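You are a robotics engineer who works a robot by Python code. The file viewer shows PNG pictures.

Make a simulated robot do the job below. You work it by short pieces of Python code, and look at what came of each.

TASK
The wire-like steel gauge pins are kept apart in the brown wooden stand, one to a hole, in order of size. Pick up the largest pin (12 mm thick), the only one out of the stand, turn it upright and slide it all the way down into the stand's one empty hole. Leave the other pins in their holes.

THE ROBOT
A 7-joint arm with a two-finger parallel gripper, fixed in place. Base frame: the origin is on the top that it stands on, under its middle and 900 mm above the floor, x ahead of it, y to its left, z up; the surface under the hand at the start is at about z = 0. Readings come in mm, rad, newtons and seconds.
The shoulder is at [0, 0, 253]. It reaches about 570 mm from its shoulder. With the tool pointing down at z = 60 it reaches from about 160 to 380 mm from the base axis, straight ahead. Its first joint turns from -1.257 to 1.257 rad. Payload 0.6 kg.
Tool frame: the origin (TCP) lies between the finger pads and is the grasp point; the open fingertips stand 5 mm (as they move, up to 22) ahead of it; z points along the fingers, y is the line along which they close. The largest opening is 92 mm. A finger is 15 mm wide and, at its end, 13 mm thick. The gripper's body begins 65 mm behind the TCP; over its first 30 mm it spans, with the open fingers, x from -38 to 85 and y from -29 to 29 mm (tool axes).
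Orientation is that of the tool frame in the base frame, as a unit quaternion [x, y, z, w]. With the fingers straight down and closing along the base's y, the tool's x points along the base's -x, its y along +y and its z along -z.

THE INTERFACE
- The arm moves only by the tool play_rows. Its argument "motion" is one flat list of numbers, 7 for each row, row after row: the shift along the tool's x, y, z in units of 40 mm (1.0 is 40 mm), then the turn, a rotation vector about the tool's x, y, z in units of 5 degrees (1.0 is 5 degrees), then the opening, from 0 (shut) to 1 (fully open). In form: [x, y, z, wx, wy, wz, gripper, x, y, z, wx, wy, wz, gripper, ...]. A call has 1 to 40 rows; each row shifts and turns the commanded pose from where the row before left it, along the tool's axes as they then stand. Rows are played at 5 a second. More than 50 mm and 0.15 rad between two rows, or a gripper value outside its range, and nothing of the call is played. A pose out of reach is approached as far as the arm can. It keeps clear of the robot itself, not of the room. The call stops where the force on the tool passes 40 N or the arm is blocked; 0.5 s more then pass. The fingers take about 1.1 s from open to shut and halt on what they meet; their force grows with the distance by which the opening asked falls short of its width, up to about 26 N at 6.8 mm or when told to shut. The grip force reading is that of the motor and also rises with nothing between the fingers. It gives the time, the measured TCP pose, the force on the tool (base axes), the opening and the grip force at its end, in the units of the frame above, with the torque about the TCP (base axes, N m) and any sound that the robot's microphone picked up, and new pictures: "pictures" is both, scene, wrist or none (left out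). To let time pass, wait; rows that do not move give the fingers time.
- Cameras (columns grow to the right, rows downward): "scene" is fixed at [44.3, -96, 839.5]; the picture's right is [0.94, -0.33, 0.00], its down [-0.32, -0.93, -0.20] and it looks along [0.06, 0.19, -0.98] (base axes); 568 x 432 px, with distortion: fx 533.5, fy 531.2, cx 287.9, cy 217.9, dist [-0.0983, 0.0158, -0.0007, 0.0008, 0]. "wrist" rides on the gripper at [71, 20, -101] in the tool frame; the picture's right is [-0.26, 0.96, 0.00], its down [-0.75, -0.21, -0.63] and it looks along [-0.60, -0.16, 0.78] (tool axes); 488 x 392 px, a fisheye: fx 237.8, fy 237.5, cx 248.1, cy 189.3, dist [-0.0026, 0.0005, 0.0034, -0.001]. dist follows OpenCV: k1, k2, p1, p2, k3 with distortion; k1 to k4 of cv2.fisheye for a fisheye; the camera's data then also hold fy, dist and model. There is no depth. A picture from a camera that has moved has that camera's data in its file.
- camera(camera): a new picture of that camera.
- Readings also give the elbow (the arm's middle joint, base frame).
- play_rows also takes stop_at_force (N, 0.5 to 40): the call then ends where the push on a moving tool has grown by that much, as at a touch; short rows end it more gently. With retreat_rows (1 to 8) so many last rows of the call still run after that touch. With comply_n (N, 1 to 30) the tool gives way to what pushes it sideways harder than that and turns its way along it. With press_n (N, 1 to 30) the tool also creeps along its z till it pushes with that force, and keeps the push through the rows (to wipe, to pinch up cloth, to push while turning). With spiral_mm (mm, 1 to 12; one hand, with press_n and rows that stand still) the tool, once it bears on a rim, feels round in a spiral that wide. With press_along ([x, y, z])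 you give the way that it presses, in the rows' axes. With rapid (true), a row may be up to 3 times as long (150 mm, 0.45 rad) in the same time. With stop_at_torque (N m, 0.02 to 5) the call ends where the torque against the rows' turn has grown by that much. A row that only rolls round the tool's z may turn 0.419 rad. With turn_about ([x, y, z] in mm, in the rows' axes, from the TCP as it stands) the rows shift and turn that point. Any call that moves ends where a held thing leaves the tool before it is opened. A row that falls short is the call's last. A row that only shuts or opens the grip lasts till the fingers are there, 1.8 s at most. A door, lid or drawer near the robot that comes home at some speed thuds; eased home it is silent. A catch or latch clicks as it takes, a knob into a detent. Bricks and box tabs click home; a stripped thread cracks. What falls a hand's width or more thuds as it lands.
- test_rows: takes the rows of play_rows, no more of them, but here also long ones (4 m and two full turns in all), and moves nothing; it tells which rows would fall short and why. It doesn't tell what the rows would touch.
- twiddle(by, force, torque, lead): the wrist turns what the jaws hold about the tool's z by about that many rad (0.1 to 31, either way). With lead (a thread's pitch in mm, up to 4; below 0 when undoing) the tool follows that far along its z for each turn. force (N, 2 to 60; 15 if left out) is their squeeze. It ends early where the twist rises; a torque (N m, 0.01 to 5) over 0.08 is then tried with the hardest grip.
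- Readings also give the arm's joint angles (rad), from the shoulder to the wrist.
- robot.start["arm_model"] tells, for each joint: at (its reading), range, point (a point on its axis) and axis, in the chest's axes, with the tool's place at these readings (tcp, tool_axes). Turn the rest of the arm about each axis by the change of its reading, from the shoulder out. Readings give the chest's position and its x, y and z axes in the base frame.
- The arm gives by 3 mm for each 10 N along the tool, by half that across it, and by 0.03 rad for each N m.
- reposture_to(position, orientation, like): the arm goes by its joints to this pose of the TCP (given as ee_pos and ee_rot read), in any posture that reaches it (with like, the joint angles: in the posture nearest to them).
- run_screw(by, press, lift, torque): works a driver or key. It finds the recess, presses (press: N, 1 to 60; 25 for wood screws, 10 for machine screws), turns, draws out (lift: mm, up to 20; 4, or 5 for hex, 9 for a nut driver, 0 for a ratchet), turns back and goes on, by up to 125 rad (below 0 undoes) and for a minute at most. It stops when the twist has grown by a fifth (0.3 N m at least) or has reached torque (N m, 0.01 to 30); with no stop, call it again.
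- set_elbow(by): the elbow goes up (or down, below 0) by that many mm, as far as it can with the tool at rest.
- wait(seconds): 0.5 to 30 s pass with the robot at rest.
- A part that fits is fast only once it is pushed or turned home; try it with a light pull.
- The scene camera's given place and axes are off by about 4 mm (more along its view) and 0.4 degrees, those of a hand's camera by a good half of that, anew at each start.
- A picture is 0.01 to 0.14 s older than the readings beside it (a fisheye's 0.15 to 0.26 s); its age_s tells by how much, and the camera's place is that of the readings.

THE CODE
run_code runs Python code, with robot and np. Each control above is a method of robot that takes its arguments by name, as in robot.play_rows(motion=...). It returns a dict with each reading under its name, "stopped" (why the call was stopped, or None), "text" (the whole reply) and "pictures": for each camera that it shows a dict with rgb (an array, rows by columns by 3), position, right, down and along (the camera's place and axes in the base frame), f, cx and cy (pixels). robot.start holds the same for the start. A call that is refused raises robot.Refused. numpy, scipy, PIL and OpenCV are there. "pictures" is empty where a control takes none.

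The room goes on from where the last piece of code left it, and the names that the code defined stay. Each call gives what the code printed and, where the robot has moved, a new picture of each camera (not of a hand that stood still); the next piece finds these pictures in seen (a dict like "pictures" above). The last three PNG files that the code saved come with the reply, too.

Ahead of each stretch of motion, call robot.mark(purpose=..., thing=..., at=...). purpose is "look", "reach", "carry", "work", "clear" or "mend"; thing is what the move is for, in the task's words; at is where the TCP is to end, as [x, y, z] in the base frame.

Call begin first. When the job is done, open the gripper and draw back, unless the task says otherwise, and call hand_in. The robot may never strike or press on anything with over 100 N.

Request:
begin()

```text
The code runs in /workdir/runs/start0.
time_s: 0.0
ee_pos: [289.1, 83.1, 220.0]
ee_rot: [-0.001, 1.0, 0.0, 0.001]
force: [0.9, 0.4, 0.0]
moment: [0.01, 0.04, -0.01]
width: 92.0
grip_force: 0.0
joint angles: [-0.281, 0.489, 0.002, 1.229, 0.003, 1.424, 0.278]
elbow: [102.4, 30.1, 409.7]
chest position: [-0.2, -0.2, 253.5]
chest axes: [[1.0, 0.0004, 0.0], [-0.0004, 1.0, 0.0], [0.0, 0.0, 1.0]]
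at 0 s; pictures: scene, wrist
```

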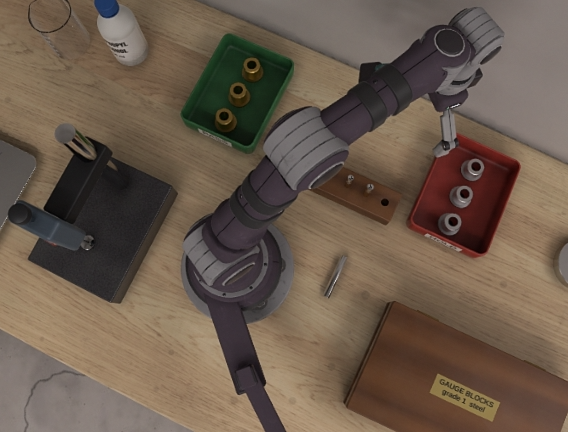

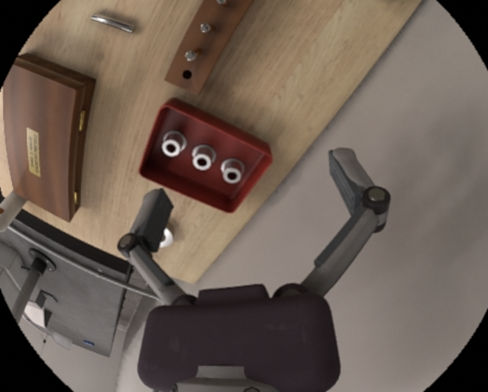

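```python
import cv2, json
from PIL import Image
s=robot.start
print({k:v for k,v in s.items() if k not in('pictures',)})
for k,p in s['pictures'].items():
    print(k,{a:b for a,b in p.items() if a!='rgb'})
def crop(p,x0,y0,x1,y1,sc,name):
    im=p['rgb'] if isinstance(p,dict) else p
    im=np.clip(im,0,255).astype(np.uint8)
    c=cv2.resize(im[y0:y1,x0:x1],None,fx=sc,fy=sc,interpolation=cv2.INTER_CUBIC)
    Image.fromarray(c).save(name)
crop(s['pictures']['scene'],290,150,420,310,7,'a.png')
crop(s['pictures']['wrist'],70,0,270,110,6,'b.png')
```

```text
{'stopped': None, 'text': 'time_s: 0.0\nee_pos: [289.1, 83.1, 220.0]\nee_rot: [-0.001, 1.0, 0.0, 0.001]\nforce: [0.9, 0.4, 0.0]\nmoment: [0.01, 0.04, -0.01]\nwidth: 92.0\ngrip_force: 0.0\njoint angles: [-0.281, 0.489, 0.002, 1.229, 0.003, 1.424, 0.278]\nelbow: [102.4, 30.1, 409.7]\nchest position: [-0.2, -0.2, 253.5]\nchest axes: [[1.0, 0.0004, 0.0], [-0.0004, 1.0, 0.0], [0.0, 0.0, 1.0]]', 'time_s': 0.0, 'ee_pos': [289.1, 83.1, 220.0], 'ee_rot': [-0.001, 1.0, 0.0, 0.001], 'force': [0.9, 0.4, 0.0], 'moment': [0.01, 0.04, -0.01], 'width': 92.0, 'grip_force': 0.0, 'joint angles': [-0.281, 0.489, 0.002, 1.229, 0.003, 1.424, 0.278], 'elbow': [102.4, 30.1, 409.7], 'chest position': [-0.2, -0.2, 253.5], 'chest axes': [[1.0, 0.0004, 0.0], [-0.0004, 1.0, 0.0], [0.0, 0.0, 1.0]], 'arm_model': {'at': [-0.28117, 0.48817, 0.00122, 1.22924, 0.00384, 1.42419, 0.27803], 'range': [[-1.20428, 1.20428], [-1.46608, 2.05949], [-2.56563, 2.56563], [0.03491, 2.56563], [-1.46608, 1.46608], [-2.00713, 2.00713], [-3.00197, 3.00197]], 'point': [[0.0, 0.0, -103.0], [0.0, 0.0, 0.0], [25.7, 7.4, 50.4], [104.8, 30.3, 157.2], [243.7, 70.6, 158.7], [288.5, 83.4, 151.8], [288.5, 83.4, 93.8]], 'axis': [[0.0, 0.0, -1.0], [-0.2775, 0.9607, 0.0], [0.4506, 0.1302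, 0.8832], [-0.2786, 0.9604, 0.0006], [-0.1404, -0.0401, -0.9893], [-0.2749, 0.9615, 0.0], [0.0, 0.0, -1.0]], 'slides': [False, False, False, False, False, False, False], 'tcp': [288.5, 83.4, -32.2], 'tool_axes': [[-1.0, -0.0005, 0.0], [-0.0005, 1.0, 0.0], [0.0, 0.0, -1.0]]}}
scene {'position': array([ 44.3, -96. , 839.5]), 'right': array([ 0.9445, -0.3285,  0.    ]), 'down': array([-0.3221, -0.9261, -0.1964]), 'along': array([ 0.0645,  0.1855, -0.9805]), 'f': 533.5, 'cx': 287.9, 'cy': 217.9, 'fy': 531.2, 'dist': array([-0.0983,  0.0158, -0.0007,  0.0008,  0.    ]), 'model': 'radial', 'age_s': 0.089}
wrist {'position': array([216.8, 102.3, 323.3]), 'right': array([ 2.609e-01,  9.653e-01, -3.000e-04]), 'down': array([ 0.7529, -0.2034,  0.6259]), 'along': array([ 0.6042, -0.1636, -0.7799]), 'f': 237.8, 'cx': 248.1, 'cy': 189.3, 'fy': 237.5, 'dist': array([-0.0026,  0.0005,  0.0034, -0.001 ]), 'model': 'fisheye', 'age_s': 0.169}
at 0 s; pictures: a.png, b.png
```

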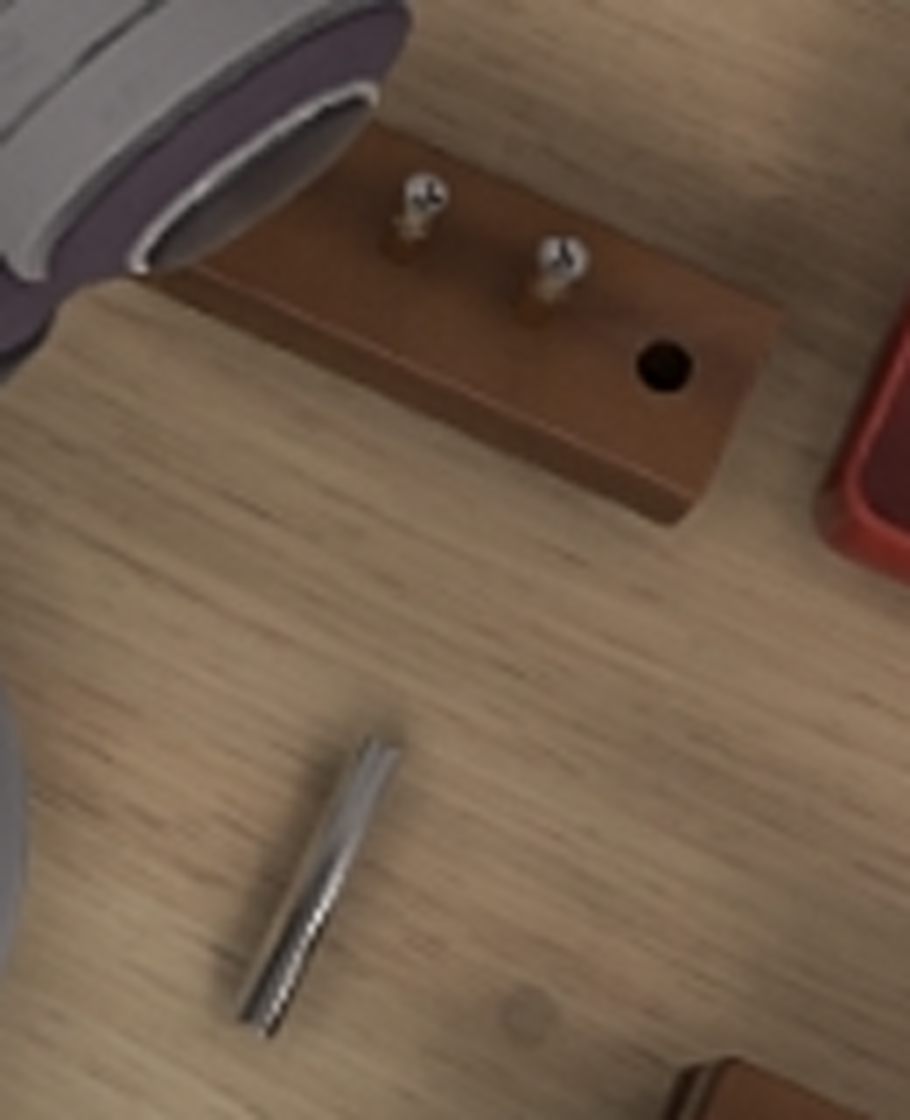

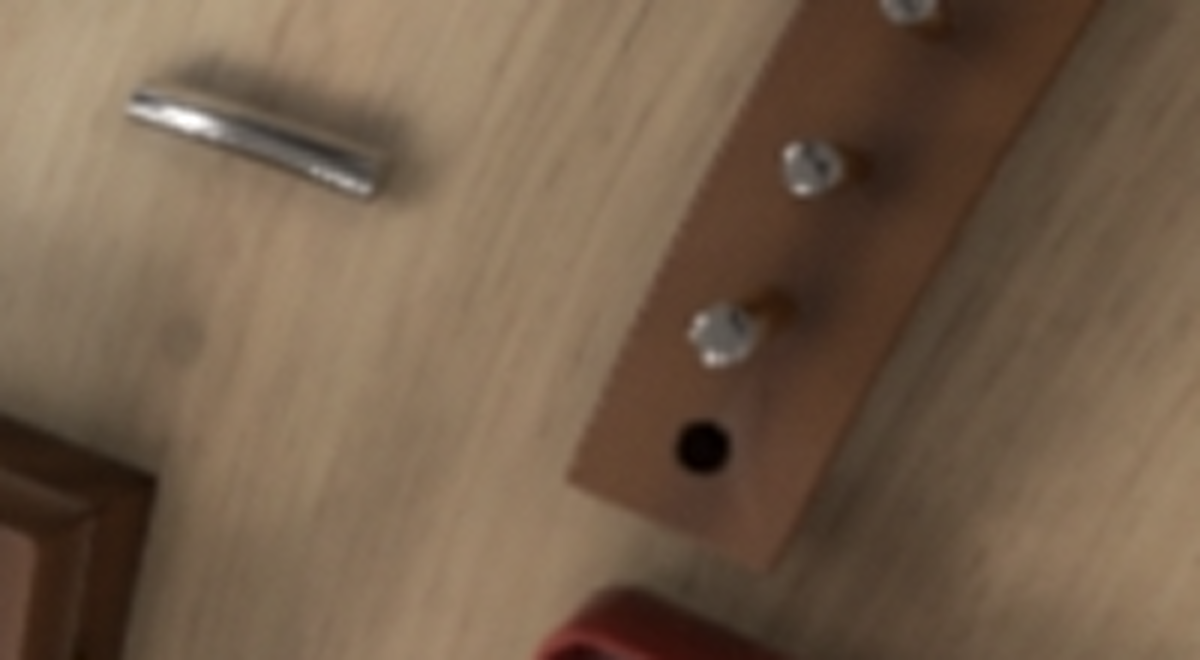

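```python
from scipy.spatial.transform import Rotation as Rot
def KD(p):
    return np.array([[p['f'],0,p['cx']],[0,p['fy'],p['cy']],[0,0,1.]]),np.array(p['dist'],float)
def CR(p):
    M=np.array([p['right'],p['down'],p['along']],float).T
    u,_,vt=np.linalg.svd(M); return u@vt
def ray(p,u,v):
    K,D=KD(p); pt=np.array([[[u,v]]],float)
    n=(cv2.fisheye.undistortPoints(pt,K,D) if p['model']=='fisheye' else cv2.undistortPoints(pt,K,D))[0,0]
    d=CR(p)@np.array([n[0],n[1],1]); return np.array(p['position'],float),d/np.linalg.norm(d)
def onz(p,u,v,z):
    o,d=ray(p,u,v); return o+d*(z-o[2])/d[2]
def proj(p,P):
    P=np.atleast_2d(np.array(P,float)); K,D=KD(p)
    c=(P-np.array(p['position']))@CR(p)
    if p['model']=='fisheye':
        r=np.hypot(c[:,0],c[:,1]); th=np.arctan2(r,c[:,2]); td=th*(1+D[0]*th**2+D[1]*th**4+D[2]*th**6+D[3]*th**8)
        return np.stack([K[0,0]*td*c[:,0]/r+K[0,2],K[1,1]*td*c[:,1]/r+K[1,2]],1)
    return cv2.projectPoints(c.reshape(-1,1,3),np.zeros(3),np.zeros(3),K,D)[0].reshape(-1,2)
def tri(rs):
    A=np.zeros((3,3));b=np.zeros(3)
    for o,d in rs:
        M=np.eye(3)-np.outer(d,d);A+=M;b+=M@o
    P=np.linalg.solve(A,b)
    return P,[np.linalg.norm(np.cross(P-o,d)) for o,d in rs]
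np.set_printoptions(precision=2,suppress=True)
S0=s['pictures']['scene'];W0=s['pictures']['wrist']
a=lambda x,y:(290+(x+.5)/7-.5,150+(y+.5)/7-.5)
b=lambda x,y:(70+(x+.5)/6-.5,(y+.5)/6-.5)
for n,pa,pb in [('hole',(664,366),(702,447)),('pin1top',(562,258),(721,333)),('pin2top',(426,194),(811,168)),('pinA',(384,743),(376,178)),('pinB',(254,1028),(134,104)),('cornerNear',(697,498),(569,480)),('cornerFar',(783,314),(768,573))]:
    print(n,tri([ray(S0,*a(*pa)),ray(W0,*b(*pb))]), onz(S0,*a(*pa),6),onz(W0,*b(*pb),6))
crop(S0,0,0,568,432,2.5,'a.png');crop(W0,0,0,488,392,2.5,'b.png')
```

```text
hole (array([242.56,  25.95,  63.05]), [np.float64(2.6008722307396495), np.float64(2.6008722307396215)]) [254.38  35.65   6.  ] [251.24   8.09   6.  ]
pin1top (array([221.51,  47.21, 102.65]), [np.float64(3.2159824248289377), np.float64(3.215982424828926)]) [241.35  67.37   6.  ] [227.78  21.06   6.  ]
pin2top (array([200.91,  68.6 , 100.06]), [np.float64(4.073153233835834), np.float64(4.073153233835887)]) [216.99  92.07   6.  ] [198.98  51.11   6.  ]
pinA (array([162.63, -28.71,  29.26]), [np.float64(3.2681239310804515), np.float64(3.2681239310804466)]) [163.11 -25.09   6.  ] [161.32 -40.99   6.  ]
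pinB (array([115.29, -78.1 ,  25.93]), [np.float64(3.803006197569061), np.float64(3.8030061975690654)]) [113.74 -75.55   6.  ] [111.81 -92.54   6.  ]
cornerNear (array([239.98,  -2.66,  57.93]), [np.float64(2.5536291274770297), np.float64(2.553629127476986)]) [250.29   4.22   6.  ] [247.45 -24.28   6.  ]
cornerFar (array([270.57,  28.76,  62.74]), [np.float64(1.9397682798468192), np.float64(1.93976827984672)]) [284.96  38.12   6.  ] [284.67  12.2    6.  ]
at 0 s; pictures: a.png, b.png
```

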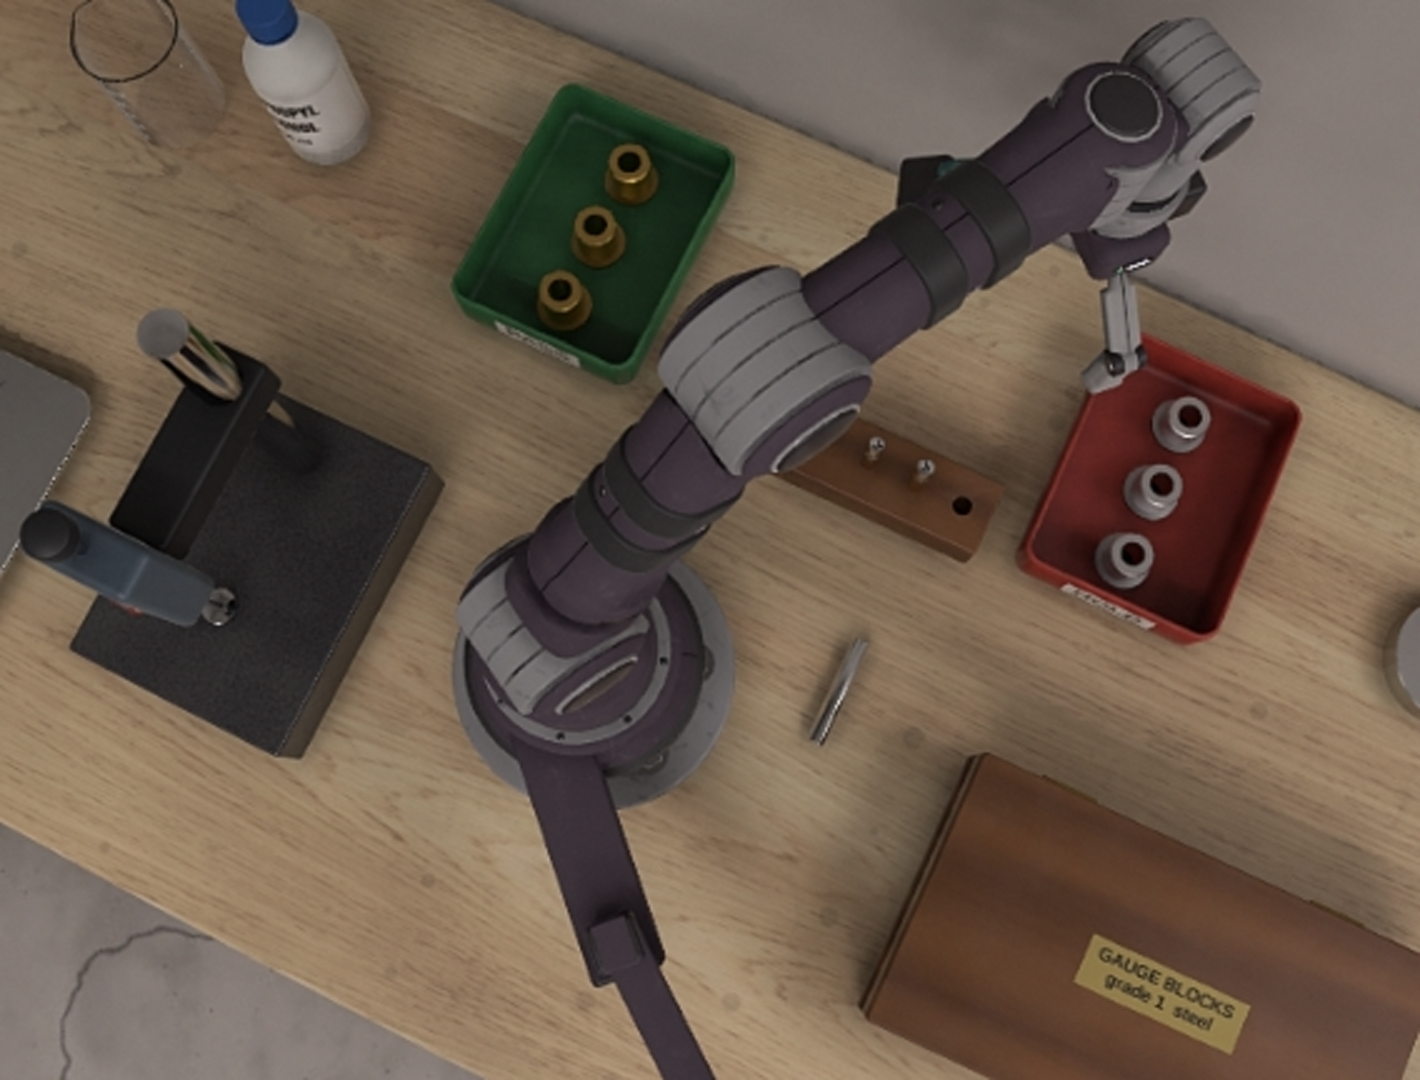

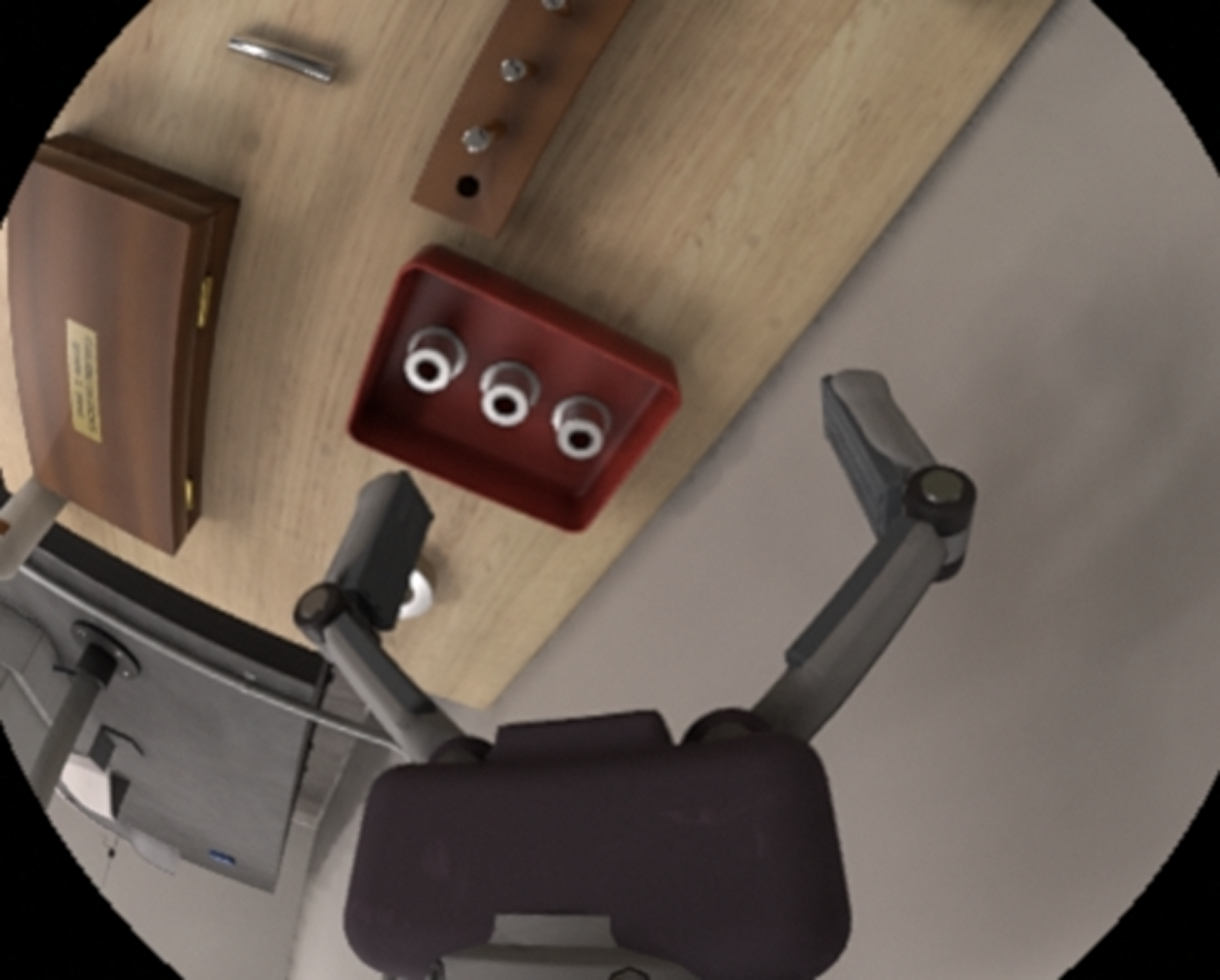

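```python
from scipy.optimize import least_squares
am=s['arm_model'];q0=np.array(am['at']);rng=np.array(am['range']);PT=np.array(am['point']);AX=np.array(am['axis']);AX/=np.linalg.norm(AX,axis=1)[:,None]
CH=np.array(s['chest position'])
def fk(q,all=False):
    R=np.eye(3);t=np.zeros(3);pts=[]
    for i in range(7):
        pts.append(R@PT[i]+t+CH)
        Ri=Rot.from_rotvec(AX[i]*(q[i]-q0[i])).as_matrix()
        t=t+R@(PT[i]-Ri@PT[i]);R=R@Ri
    P=R@np.array(am['tcp'])+t+CH; Rt=R@np.array(am['tool_axes']).T
    return (P,Rt,np.array(pts)) if all else (P,Rt)
def ik(P,R,qi,w=0.02):
    def f(q):
        p,r=fk(q); return np.r_[p-P,200*Rot.from_matrix(r@R.T).as_rotvec(),w*(q-qi)]
    r=least_squares(f,np.clip(qi,rng[:,0]+1e-3,rng[:,1]-1e-3),bounds=(rng[:,0],rng[:,1]),max_nfev=100)
    return r.x,np.linalg.norm(r.fun[:6])
im=cv2.resize(S0['rgb'][200:340,165:310],None,fx=7,fy=7,interpolation=cv2.INTER_CUBIC)
th=np.linspace(0,2*np.pi,80)
for r_,z_ in[(90,0)]:
    for u,v in proj(S0,np.c_[r_*np.cos(th),r_*np.sin(th),0*th+z_]):
        cv2.circle(im,(int((u-165+.5)*7),int((v-200+.5)*7)),2,(255,255,0),-1)
Image.fromarray(im).save('a.png')
im=cv2.resize(S0['rgb'][0:180,340:520],None,fx=6,fy=6,interpolation=cv2.INTER_CUBIC)
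for P in [[289.1+dx,83.1-46-dy,215] for dx in(-7.5,7.5) for dy in (0,13)]+[W0['position']]+list(fk(q0,1)[2][4:]):
    u,v=proj(S0,P)[0];cv2.circle(im,(int((u-340+.5)*6),int((v+.5)*6)),3,(255,255,0),-1)
Image.fromarray(im).save('b.png')
im=cv2.resize(W0['rgb'][120:320,100:420],None,fx=4,fy=4,interpolation=cv2.INTER_CUBIC)
for P in [[289.1+dx,83.1+sg*(46+dy),215] for dx in(-7.5,7.5) for dy in (0,13) for sg in(1,-1)]:
    u,v=proj(W0,P)[0];cv2.circle(im,(int((u-100+.5)*4),int((v-120+.5)*4)),3,(255,255,0),-1)
Image.fromarray(im).save('c.png')
R0=Rot.from_quat(s['ee_rot']).as_matrix()
print(R0.T@(W0['position']-s['ee_pos']), R0.T@CR(W0))
```

```text
[  72.05   19.34 -103.44] [[-0.26 -0.75 -0.6 ]
 [ 0.96 -0.2  -0.16]
 [ 0.   -0.62  0.78]]
at 0 s; pictures: a.png, b.png, c.png
```

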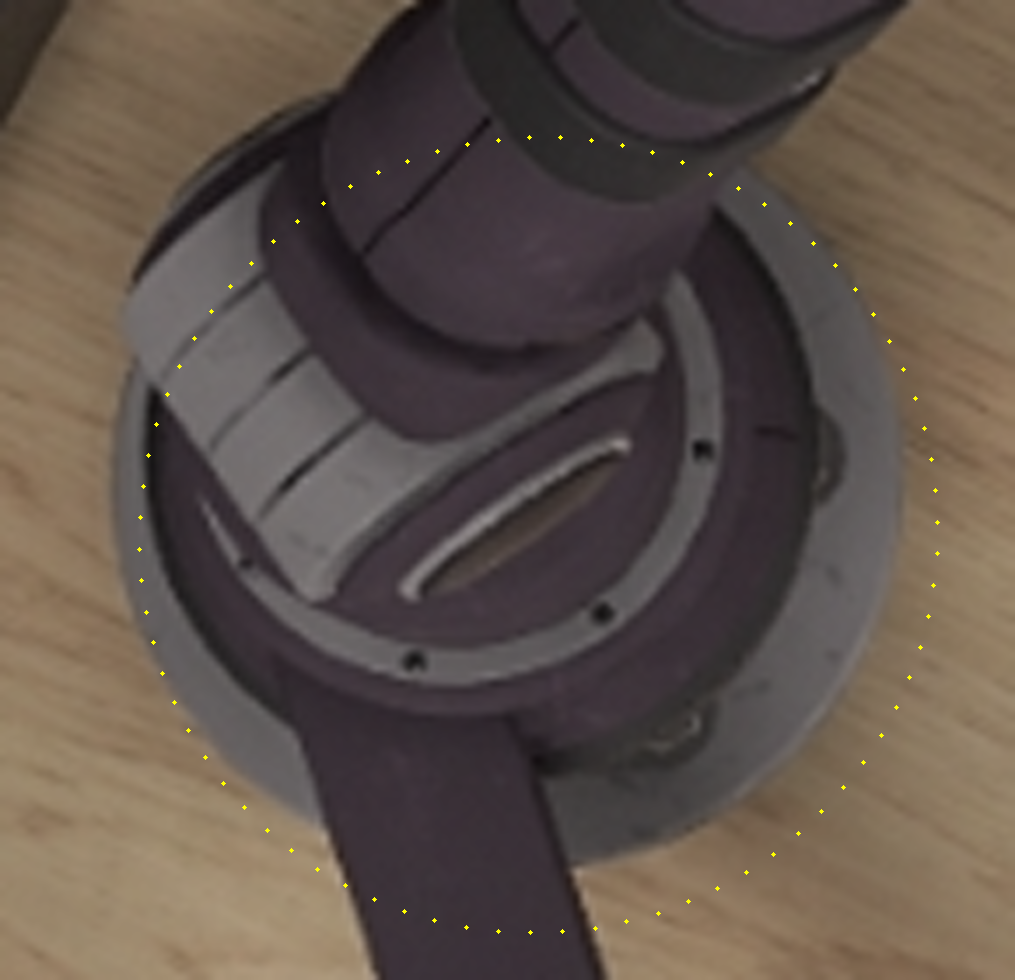

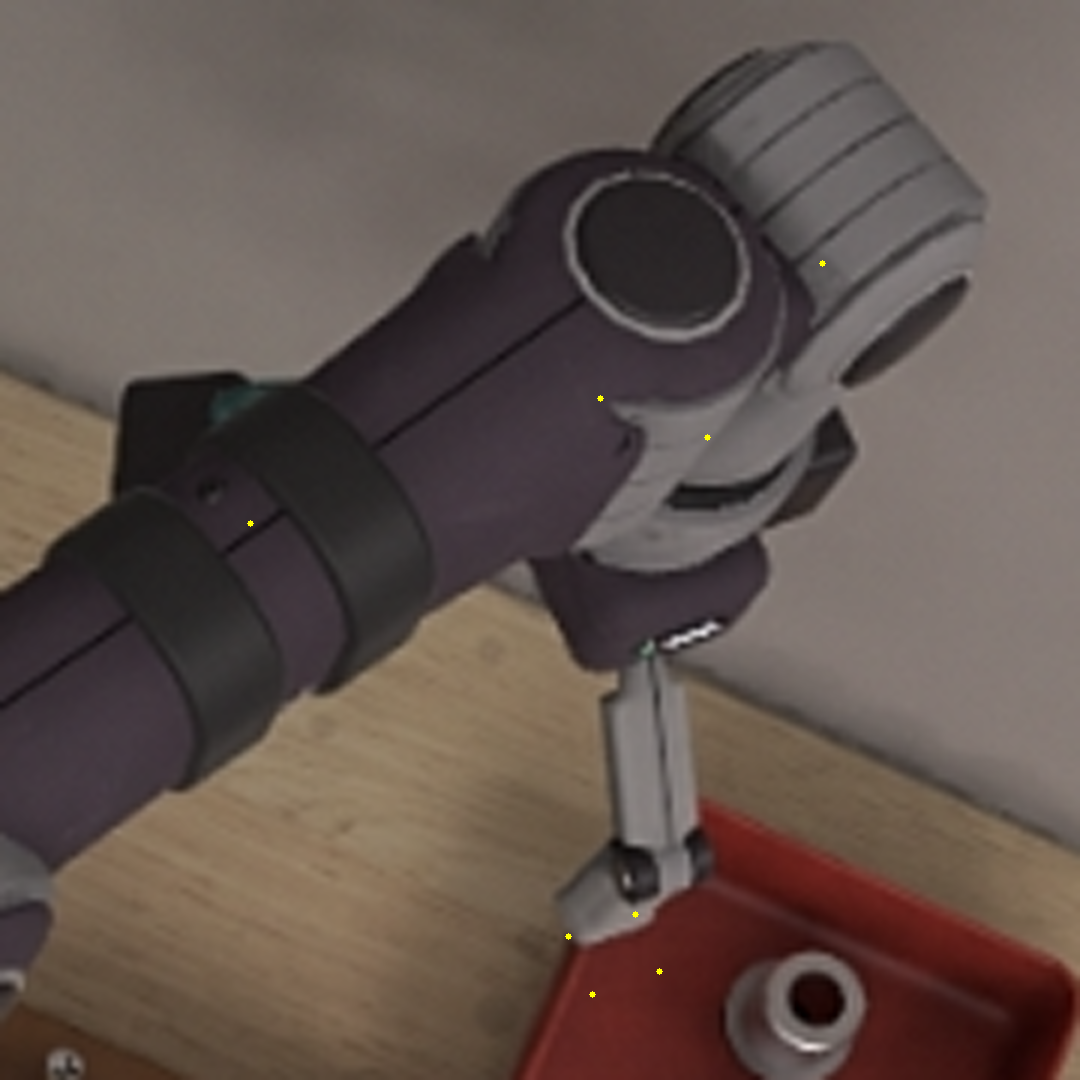

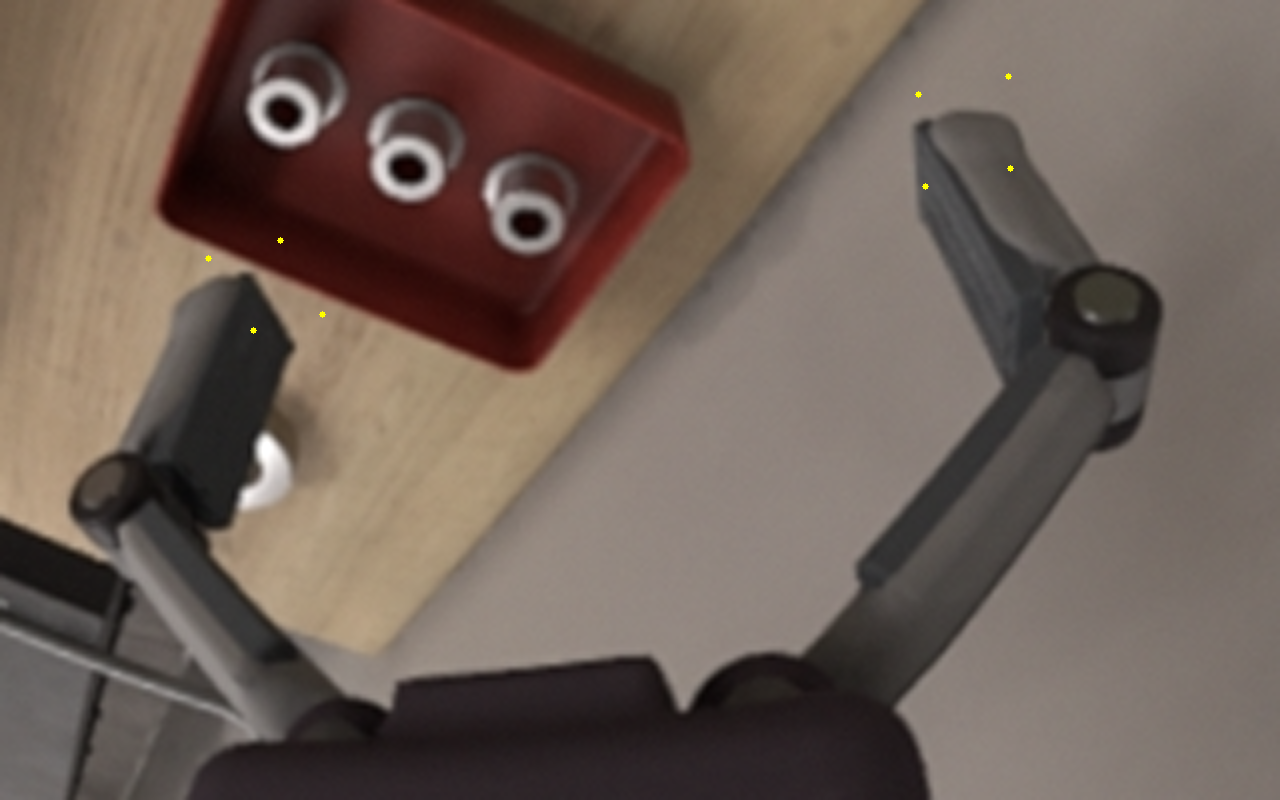

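```python
ring=[(113,480),(125,575),(170,685),(240,770),(320,825),(590,862),(700,825),(800,740),(870,635),(902,500),(893,385),(850,275),(790,200),(735,160),(120,400)]
ring=[(165+(x+.5)/7-.5,200+(y+.5)/7-.5) for x,y in ring]
def adj(p,x):
    q=dict(p);R=Rot.from_rotvec(np.radians(x[3:6])).as_matrix()@CR(p)
    q['position']=np.array(p['position'])+x[:3];q['right'],q['down'],q['along']=R.T;return q
pairs=[('hole',(664,366),(702,447)),('pin1top',(562,258),(721,333)),('pin2top',(426,194),(811,168)),('pinA',(384,743),(376,178)),('pinB',(254,1028),(134,104)),('cornerNear',(697,498),(569,480)),('cornerFar',(783,314),(768,573))]
def f(x):
    S=adj(S0,x[:6]);W=adj(W0,x[6:12]);r=[]
    r+=[(np.linalg.norm(onz(S,u,v,5)[:2])-x[12])/1.0 for u,v in ring]
    for n,pa,pb in pairs:
        P,e=tri([ray(S,*a(*pa)),ray(W,*b(*pb))]);r.append(e[0]/.5)
        if n in('pinA','pinB'): r.append((P[2]-6)/2)
    return np.r_[r,x[:3]/4,x[3:6]/.4,x[6:9]/2,x[9:12]/.25]
r=least_squares(f,np.r_[np.zeros(12),90]);print(r.x,r.cost);xs=r.x[:6]
S=adj(S0,r.x[:6]);W=adj(W0,r.x[6:12])
for n,pa,pb in pairs: print(n,tri([ray(S,*a(*pa)),ray(W,*b(*pb))]),onz(S,*a(*pa),6),onz(W,*b(*pb),6))
c=lambda x,y:((x+.5)/2.5-.5,(y+.5)/2.5-.5)
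for n,pa,pb in [('redNL',(1026,545),(420,256)),('redNR',(1210,635),(350,432)),('redFR',(1298,408),(580,530)),('redFL',(1145,338),(680,400)),('boxtop',(984,757),(190,225))]:
    print(n,tri([ray(S,*c(*pa)),ray(W,*c(*pb))]))
for n,pa,z in [('box2',(872,1015),50),('box3',(1419,935),50),('green',(630,372),40),('green',(733,155),40),('green',(455,285),40),('standfoot',(968,561),0),('standfoot2',(778,474),0)]: print(n,onz(S,*c(*pa),z))
```

```text
[-0.03 -4.41  1.32 -0.62 -0.12 -0.23  1.22  0.46 -2.28  0.13 -0.14  0.11
 88.71] 5.732651603385487
hole (array([250.18,  17.68,  31.92]), [np.float64(0.07353365917828919), np.float64(0.0735336591782494)]) [256.7   21.49   6.  ] [253.14  10.03   6.  ]
pin1top (array([227.19,  40.45,  75.29]), [np.float64(0.042487154149333996), np.float64(0.04248715414931879)]) [243.7   53.21   6.  ] [229.83  22.85   6.  ]
pin2top (array([204.94,  63.42,  74.32]), [np.float64(0.12885585740364888), np.float64(0.12885585740361474)]) [219.38  77.94   6.  ] [201.19  52.62   6.  ]
pinA (array([164.63, -38.66,   6.77]), [np.float64(0.5352571012780598), np.float64(0.5352571012779652)]) [165.21 -38.87   6.  ] [164.05 -38.71   6.  ]
pinB (array([115.5 , -89.17,   7.02]), [np.float64(0.04300503074708089), np.float64(0.04300503074707779)]) [115.63 -89.18   6.  ] [115.13 -89.77   6.  ]
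cornerNear (array([246.84, -12.54,  29.85]), [np.float64(0.22597786059462233), np.float64(0.22597786059457928)]) [252.57  -9.9    6.  ] [249.43 -22.08   6.  ]
cornerFar (array([281.16,  20.49,  28.3 ]), [np.float64(0.3217762438710619), np.float64(0.3217762438709608)]) [287.32  23.85   6.  ] [286.32  14.14   6.  ]
redNL (array([277.34, -19.15,  33.3 ]), [np.float64(1.035574571727449), np.float64(1.035574571727302)])
redNR (array([ 363.9 , -110.44,   36.44]), [np.float64(0.8345872646755688), np.float64(0.8345872646756307)])
redFR (array([477.94,   5.15,  37.01]), [np.float64(0.4058589208435533), np.float64(0.40585892084361375)])
redFL (array([416.29,  88.32,   4.13]), [np.float64(0.48102776167690975), np.float64(0.4810277616768847)])
boxtop (array([ 203.06, -131.74,   49.51]), [np.float64(0.27581633981169773), np.float64(0.27581633981171333)])
box2 [  88.84 -248.16   50.  ]
box3 [ 410.53 -319.89   50.  ]
green [ 82.49 165.88  40.  ]
green [193.39 285.22  40.  ]
green [ -4.53 258.83  40.  ]
standfoot [248.61 -13.22   0.  ]
standfoot2 [152.81  81.49   0.  ]
at 0 s; pictures: none, as the robot has not moved
```

```python
A=np.array([164.6,-38.7,6]);B=np.array([115.5,-89.2,6]);d=(A-B)/np.linalg.norm(A-B);H=np.array([250.2,17.7,30.])
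Z=np.array([0,0,1.])
def Rt(psi,t):
    # t: tilt of tool z from straight down toward azimuth psi (deg)
    h=np.array([np.cos(np.radians(psi)),np.sin(np.radians(psi)),0]);t=np.radians(t)
    z=h*np.sin(t)-Z*np.cos(t);x=-h*np.cos(t)-Z*np.sin(t)
    return np.c_[x,np.cross(z,x),z]
psi0=np.degrees(np.arctan2(d[1],d[0]));print(psi0)
rs=np.random.RandomState(0)
def best(P,R,n=10):
    out=[]
    for i in range(n):
        qi=q0 if i==0 else rs.uniform(rng[:,0],rng[:,1])*.7
        q,e=ik(P,R,qi)
        if e<.5:
            out.append((np.min(np.minimum(q-rng[:,0],rng[:,1]-q)),q))
    return max(out,key=lambda t:t[0]) if out else None
for al in(25,35,45):
    R=Rt(psi0,-al);G=A-12*d;print('grasp',al,ik(G-14*R[:,2],R,q0))
    for psi in(0,30,46,60,75,90,110,135,180,-135,-90):
        R=Rt(psi,90-al);G=np.r_[H[:2],63];o=best(G-14*R[:,2],R,6)
        print('  ins',psi,None if o is None else (round(o[0],2),o[1],fk(o[1],1)[2][3]))
```

```text
45.80530932843766
grasp 25 (array([-0.54,  0.92, -0.58,  2.12, -0.2 ,  0.53, -0.64]), np.float64(0.0005245165862038877))
  ins 0 None
  ins 30 (np.float64(0.05), array([ 0.96,  1.28, -0.06,  2.51, -1.3 , -0.27, -2.17]), array([ 106.18, -155.76,  286.64]))
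  ins 46 (np.float64(0.29), array([ 0.91,  1.15, -0.07,  2.25, -1.17,  0.06, -1.88]), array([ 110.2 , -145.52,  310.99]))
  ins 60 (np.float64(0.32), array([ 0.88,  1.15, -0.04,  1.97, -1.15,  0.34, -1.72]), array([ 115.66, -141.62,  309.99]))
  ins 75 (np.float64(0.26), array([ 0.84,  1.24,  0.02,  1.62, -1.2 ,  0.63, -1.54]), array([ 125.13, -139.19,  293.34]))
  ins 90 (np.float64(0.29), array([ 0.91,  1.42,  0.35,  1.26, -1.08,  1.08, -1.44]), array([ 123.22, -146.21,  261.36]))
  ins 110 (np.float64(0.36), array([ 0.77,  1.56,  0.77,  0.89, -0.03,  1.65, -2.24]), array([ 147.07, -121.59,  239.77]))
  ins 135 None
  ins 180 None
  ins -135 None
  ins -90 (np.float64(0.19), array([-1.02,  1.63, -0.57,  0.9 ,  1.24,  1.41,  1.17]), array([109.48, 153.48, 222.4 ]))
grasp 35 (array([-0.55,  1.03, -0.49,  1.93, -0.1 ,  0.76, -0.58]), np.float64(0.00047090277103425916))
  ins 0 None
  ins 30 None
  ins 46 (np.float64(0.22), array([ 0.75,  0.94, -0.13,  2.34, -1.06, -0.02, -1.72]), array([ 120.21, -115.58,  347.32]))
  ins 60 (np.float64(0.36), array([ 0.68,  0.97, -0.17,  2.08, -1.11,  0.25, -1.63]), array([ 129.17, -109.84,  342.14]))
  ins 75 (np.float64(0.39), array([ 0.72,  1.05, -0.04,  1.79, -1.07,  0.55, -1.57]), array([ 131.34, -116.99,  328.79]))
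  ins 90 (np.float64(0.42), array([ 0.78,  1.18,  0.19,  1.47, -0.98,  0.91, -1.54]), array([ 133.25, -127.08,  305.51]))
  ins 110 (np.float64(0.45), array([ 0.76,  1.42,  0.54,  1.04, -0.75,  1.45, -1.65]), array([ 146.59, -122.53,  263.48]))
  ins 135 None
  ins 180 None
  ins -135 None
  ins -90 (np.float64(0.29), array([-0.92,  1.28, -0.29,  1.27,  1.  ,  1.11,  1.49]), array([119.72, 145.13, 286.82]))
grasp 45 (array([-0.6 ,  1.19, -0.51,  1.73, -0.13,  0.98, -0.5 ]), np.float64(0.0004347333539385536))
  ins 0 None
  ins 30 None
  ins 46 (np.float64(0.2), array([ 0.17,  0.87, -0.66,  2.37, -1.27, -0.09, -1.46]), array([152.12, -40.35, 362.13]))
  ins 60 (np.float64(0.41), array([ 0.5 ,  0.81, -0.24,  2.16, -0.98,  0.21, -1.51]), array([130.8 , -78.23, 369.1 ]))
  ins 75 (np.float64(0.46), array([ 0.52,  0.89, -0.18,  1.9 , -1.01,  0.48, -1.52]), array([137.81, -84.16, 356.05]))
  ins 90 (np.float64(0.43), array([ 0.55,  1.  , -0.07,  1.61, -1.03,  0.75, -1.52]), array([145.58, -91.18, 337.66]))
  ins 110 (np.float64(0.4), array([ 0.8 ,  1.23,  0.88,  1.33,  0.51,  1.23, -2.57]), array([ 140.21, -120.59,  302.52]))
  ins 135 (np.float64(0.28), array([ 0.47,  1.42,  0.49,  0.76, -0.63,  1.73, -1.9 ]), array([174.67, -77.38, 262.23]))
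  ins 180 None
  ins -135 (np.float64(0.23), array([-0.47,  1.38, -0.4 ,  0.71,  0.08,  1.78,  2.52]), array([173.8 ,  77.99, 268.48]))
  ins -90 (np.float64(0.4), array([-0.81,  1.05, -0.19,  1.5 ,  0.81,  0.97,  1.64]), array([125.  , 123.84, 328.02]))
at 0 s; pictures: none, as the robot has not moved
```

```python
def pose(r): return np.array(r['ee_pos'],float),Rot.from_quat(r['ee_rot']).as_matrix()
def rows(P,R,poses):
    m=[]
    for p,r,g in poses:
        m+=list(R.T@(p-P)/40)+list(np.degrees(Rot.from_matrix(R.T@r).as_rotvec())/5)+[g];P,R=p,r
    return [float(x) for x in m]
def ease(t): return .5*t+.5*(3*t*t-2*t**3)
def seg(P,R,P1,R1,g0,g1,n,via=None):
    rv=Rot.from_matrix(R.T@R1).as_rotvec();o=[]
    for i in range(1,n+1):
        t=ease(i/n)
        p=P+(P1-P)*t if via is None else (1-t)**2*P+2*t*(1-t)*via+t*t*P1
        o.append((p,R@Rot.from_rotvec(rv*t).as_matrix(),g0+(g1-g0)*t))
    return o
al=33;Rg=Rt(psi0,-al);G=A-13*d;Pg=G-20*Rg[:,2];Ppre=Pg-45*Rg[:,2]+10*Z
Ri=Rt(55,90-al);Pi=np.r_[H[:2],62]-20*Ri[:,2]
P0,R0=pose(s)
p1=seg(P0,R0,Ppre,Rg,1,.35,12)
p2=seg(Ppre,Rg,Pg,Rg,.35,.35,3)
p3=seg(Pg,Rg,Pi+45*Z,Ri,.35,.35,18,via=Pg+[0,-10,140])
p4=seg(Pi+45*Z,Ri,Pi,Ri,.35,.35,3)
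print(Ppre,Pg,Pi)
print(robot.test_rows(motion=rows(P0,R0,p1+p2+p3+p4))['text'])
q=q0
for p,r_,g in p1+p2+p3+p4:
    q,e=ik(p,r_,q,.5);print(p,q,round(e,2))
```

```text
[180.22 -22.64  70.51] [163.13 -40.21  22.77] [240.58   3.96  72.89]
every row is in reach
[283.49  77.65 212.3 ] [-0.28  0.49 -0.02  1.28 -0.02  1.4   0.24] 0.0
[275.99  70.37 202.01] [-0.29  0.48 -0.05  1.34 -0.04  1.38  0.19] 0.0
[266.98  61.62 189.64] [-0.3   0.48 -0.1   1.41 -0.06  1.36  0.12] 0.0
[256.84  51.77 175.71] [-0.33  0.49 -0.16  1.49 -0.08  1.33  0.03] 0.0
[245.94  41.18 160.74] [-0.38  0.51 -0.23  1.56 -0.08  1.3  -0.07] 0.0
[234.66  30.23 145.26] [-0.42  0.54 -0.3   1.63 -0.08  1.26 -0.18] 0.0
[223.38  19.28 129.77] [-0.47  0.57 -0.36  1.7  -0.06  1.21 -0.29] 0.0
[212.48   8.69 114.81] [-0.5   0.62 -0.41  1.76 -0.05  1.16 -0.39] 0.0
[202.33  -1.16 100.88] [-0.54  0.67 -0.44  1.81 -0.04  1.11 -0.48] 0.0
[193.32  -9.91  88.51] [-0.56  0.72 -0.47  1.85 -0.03  1.06 -0.55] 0.0
[185.82 -17.19  78.21] [-0.58  0.76 -0.48  1.89 -0.02  1.01 -0.6 ] 0.0
[180.22 -22.64  70.51] [-0.59  0.8  -0.49  1.91 -0.01  0.98 -0.64] 0.0
[175.15 -27.85  56.37] [-0.57  0.84 -0.48  1.93 -0.02  0.9  -0.63] 0.0
[168.19 -35.    36.92] [-0.54  0.91 -0.46  1.96 -0.04  0.8  -0.62] 0.0
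[163.13 -40.21  22.77] [-0.52  0.97 -0.45  1.97 -0.05  0.73 -0.62] 0.0
[163.21 -40.79  31.61] [-0.51  0.89 -0.47  2.04 -0.06  0.7  -0.65] 0.0
[163.54 -41.33  42.15] [-0.51  0.8  -0.5   2.11 -0.07  0.66 -0.7 ] 0.0
[164.25 -41.69  53.8 ] [-0.49  0.69 -0.54  2.18 -0.09  0.63 -0.76] 0.0
[165.48 -41.75  65.94] [-0.48  0.58 -0.58  2.24 -0.1   0.61 -0.83] 0.0
[167.34 -41.39  78.01] [-0.45  0.47 -0.62  2.3  -0.13  0.59 -0.91] 0.0
[169.93 -40.5   89.51] [-0.41  0.37 -0.66  2.34 -0.17  0.58 -0.98] 0.0
[173.31 -39.03  99.98] [-0.36  0.28 -0.7   2.36 -0.22  0.58 -1.05] 0.0
[177.5  -36.92 109.08] [-0.3   0.22 -0.73  2.38 -0.3   0.58 -1.12] 0.0
[182.49 -34.17 116.55] [-0.22  0.19 -0.77  2.39 -0.42  0.57 -1.18] 0.0
[188.23 -30.8  122.26] [-0.14  0.2  -0.79  2.39 -0.56  0.56 -1.22] 0.0
[194.61 -26.88 126.14] [-0.04  0.25 -0.81  2.39 -0.71  0.53 -1.27] 0.0
[201.48 -22.51 128.26] [ 0.07  0.32 -0.8   2.38 -0.87  0.49 -1.31] 0.0
[208.67 -17.82 128.77] [ 0.17  0.4  -0.77  2.37 -1.01  0.45 -1.36] 0.0
[215.95 -12.97 127.92] [ 0.26  0.5  -0.73  2.35 -1.13  0.4  -1.4 ] 0.0
[223.06  -8.15 126.02] [ 0.33  0.59 -0.68  2.33 -1.23  0.35 -1.44] 0.0
[229.73  -3.58 123.44] [ 0.39  0.67 -0.64  2.3  -1.31  0.31 -1.48] 0.0
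[235.67   0.53 120.59] [ 0.43  0.75 -0.59  2.27 -1.37  0.27 -1.51] 0.0
[240.58   3.96 117.89] [ 0.46  0.82 -0.55  2.24 -1.41  0.24 -1.54] 0.0
[240.58   3.96 104.56] [ 0.47  0.89 -0.53  2.22 -1.41  0.2  -1.58] 0.0
[240.58   3.96  86.23] [ 0.49  0.99 -0.5   2.18 -1.41  0.15 -1.62] 0.0
[240.58   3.96  72.89] [ 0.5   1.06 -0.48  2.14 -1.4   0.12 -1.65] 0.0
at 0 s; pictures: scene, wrist
```

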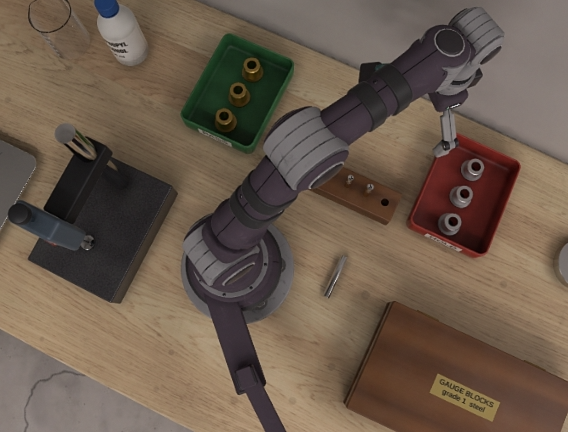

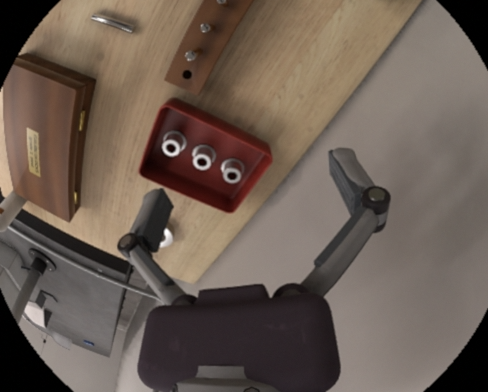

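```python
def show(r): print(r['text'])
robot.mark(purpose='reach',thing='largest pin',at=[float(x) for x in Pg])
r1=robot.play_rows(motion=rows(P0,R0,p1[:8]),pictures='both');show(r1)
W1=robot.camera(camera='wrist')['pictures']['wrist']
if not r1['stopped']:
    r2=robot.play_rows(motion=rows(*p1[7][:2],p1[8:]),pictures='both');show(r2)
    W2=robot.camera(camera='wrist')['pictures']['wrist']
    crop(W1,0,0,488,392,2.5,'a.png');crop(W2,0,0,488,392,2.5,'b.png')
    print(Ppre,np.degrees(Rot.from_matrix(pose(r2)[1]@Rg.T).as_rotvec()))
```

```text
time_s: 2.2
ee_pos: [210.5, 9.5, 116.8]
ee_rot: [-0.266, 0.942, -0.08, -0.188]
force: [-0.2, 0.1, -0.4]
moment: [-0.02, 0.0, -0.02]
width: 50.3
grip_force: 0.1
joint angles: [-0.524, 0.604, -0.428, 1.772, -0.063, 1.162, -0.377]
elbow: [111.8, 51.1, 397.0]
joints allow a turn about the tool's z of: [4.014, -3.316]
chest position: [-0.2, -0.2, 253.5]
chest axes: [[1.0, 0.0, 0.0], [0.0, 1.0, 0.0], [0.0, 0.0, 1.0]]
time_s: 3.5
ee_pos: [178.3, -21.8, 72.6]
ee_rot: [-0.373, 0.884, -0.111, -0.261]
force: [0.0, -0.4, 0.7]
moment: [0.02, -0.01, 0.02]
width: 31.9
grip_force: 0.0
joint angles: [-0.607, 0.787, -0.511, 1.92, -0.028, 0.981, -0.634]
elbow: [127.4, 75.5, 372.7]
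joints allow a turn about the tool's z of: [4.014, -2.618]
chest position: [-0.2, -0.2, 253.5]
chest axes: [[1.0, 0.0, 0.0], [0.0, 1.0, 0.0], [0.0, 0.0, 1.0]]
[180.22 -22.64  70.51] [-0.02 -0.11 -0.02]
at 3 s; pictures: scene, wrist, a.png, b.png
```

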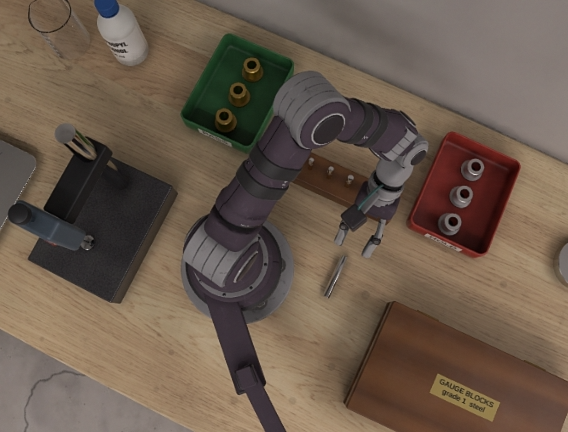

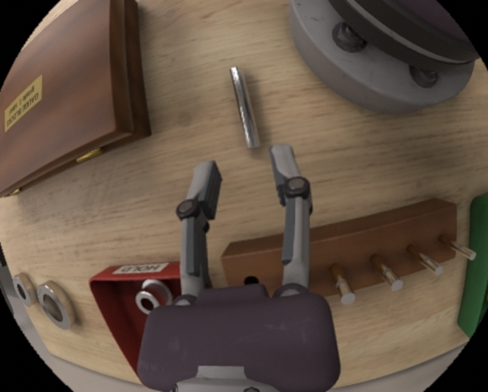

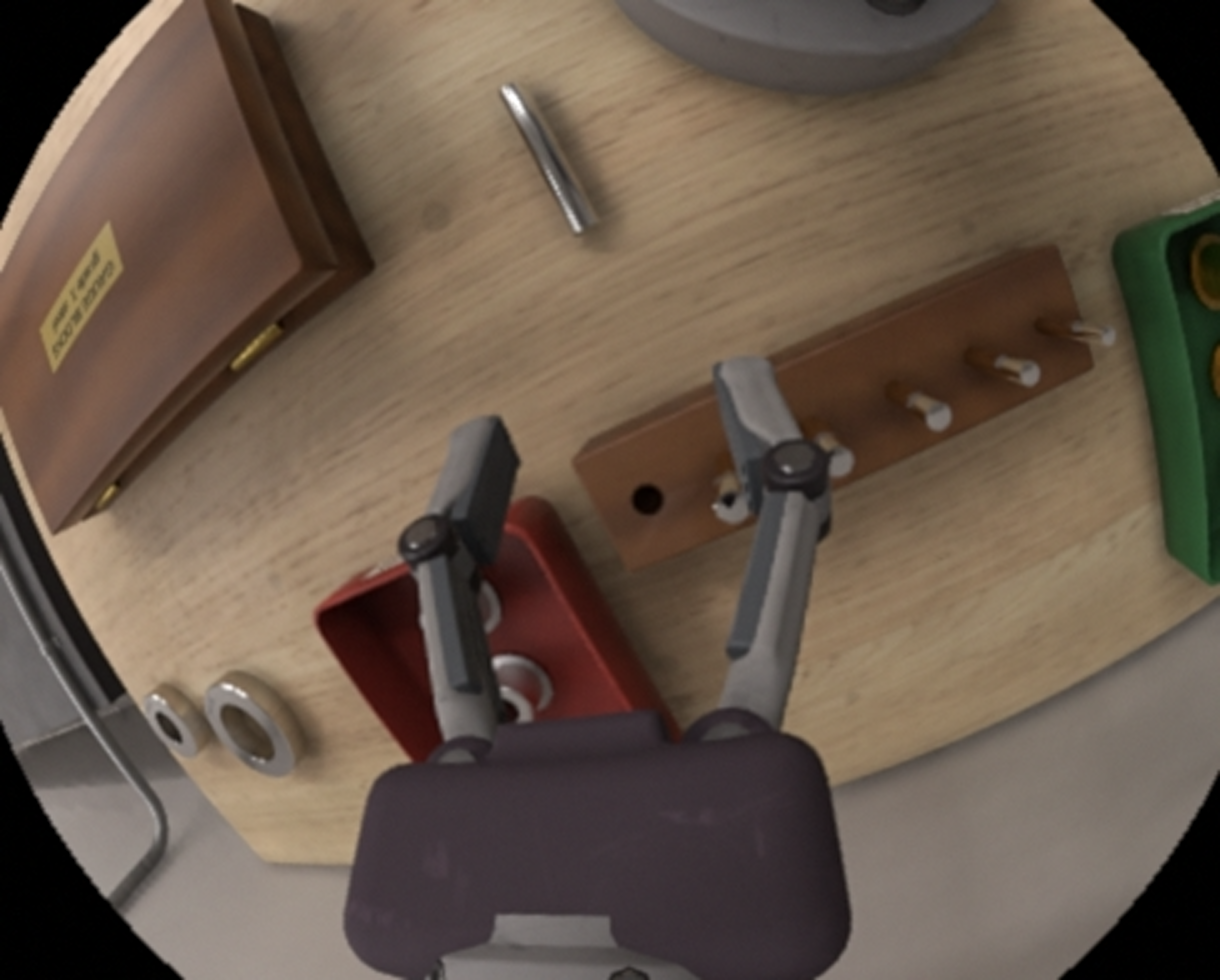

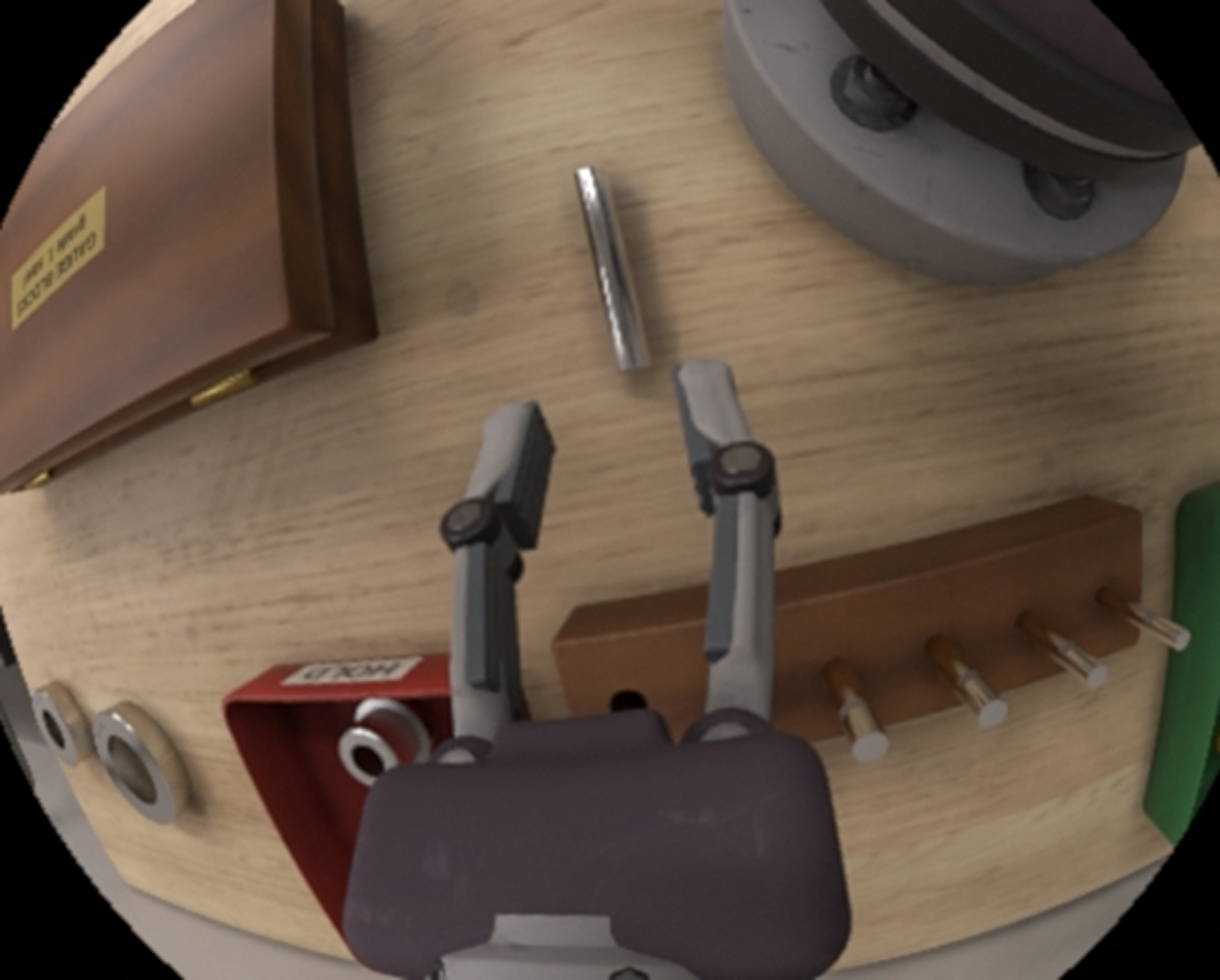

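```python
S2=seen['scene']
def avg(cam,n=6):
    ps=[robot.camera(camera=cam)['pictures'][cam] for i in range(n)]
    p=dict(ps[-1]);p['rgb']=np.mean([x['rgb'].astype(float) for x in ps],0).round().astype(np.uint8);return p
W2=avg('wrist',4)
for Wx,rx in((W0,s),(W1,r1),(W2,r2)):
    P,R=pose(rx);print(R.T@(Wx['position']-P),np.degrees(Rot.from_matrix(R.T@CR(Wx)).as_rotvec()))
crop(W2,180,55,320,225,7,'a.png');crop(W1,185,20,325,240,6,'b.png');crop(S2,290,130,440,310,7,'c.png')
```

```text
[  72.05   19.34 -103.44] [-26.94 -35.34 100.71]
[  72.01   17.71 -101.5 ] [-26.97 -35.44 100.57]
[  70.81   17.62 -101.55] [-26.97 -35.16 100.71]
at 3 s; pictures: a.png, b.png, c.png
```

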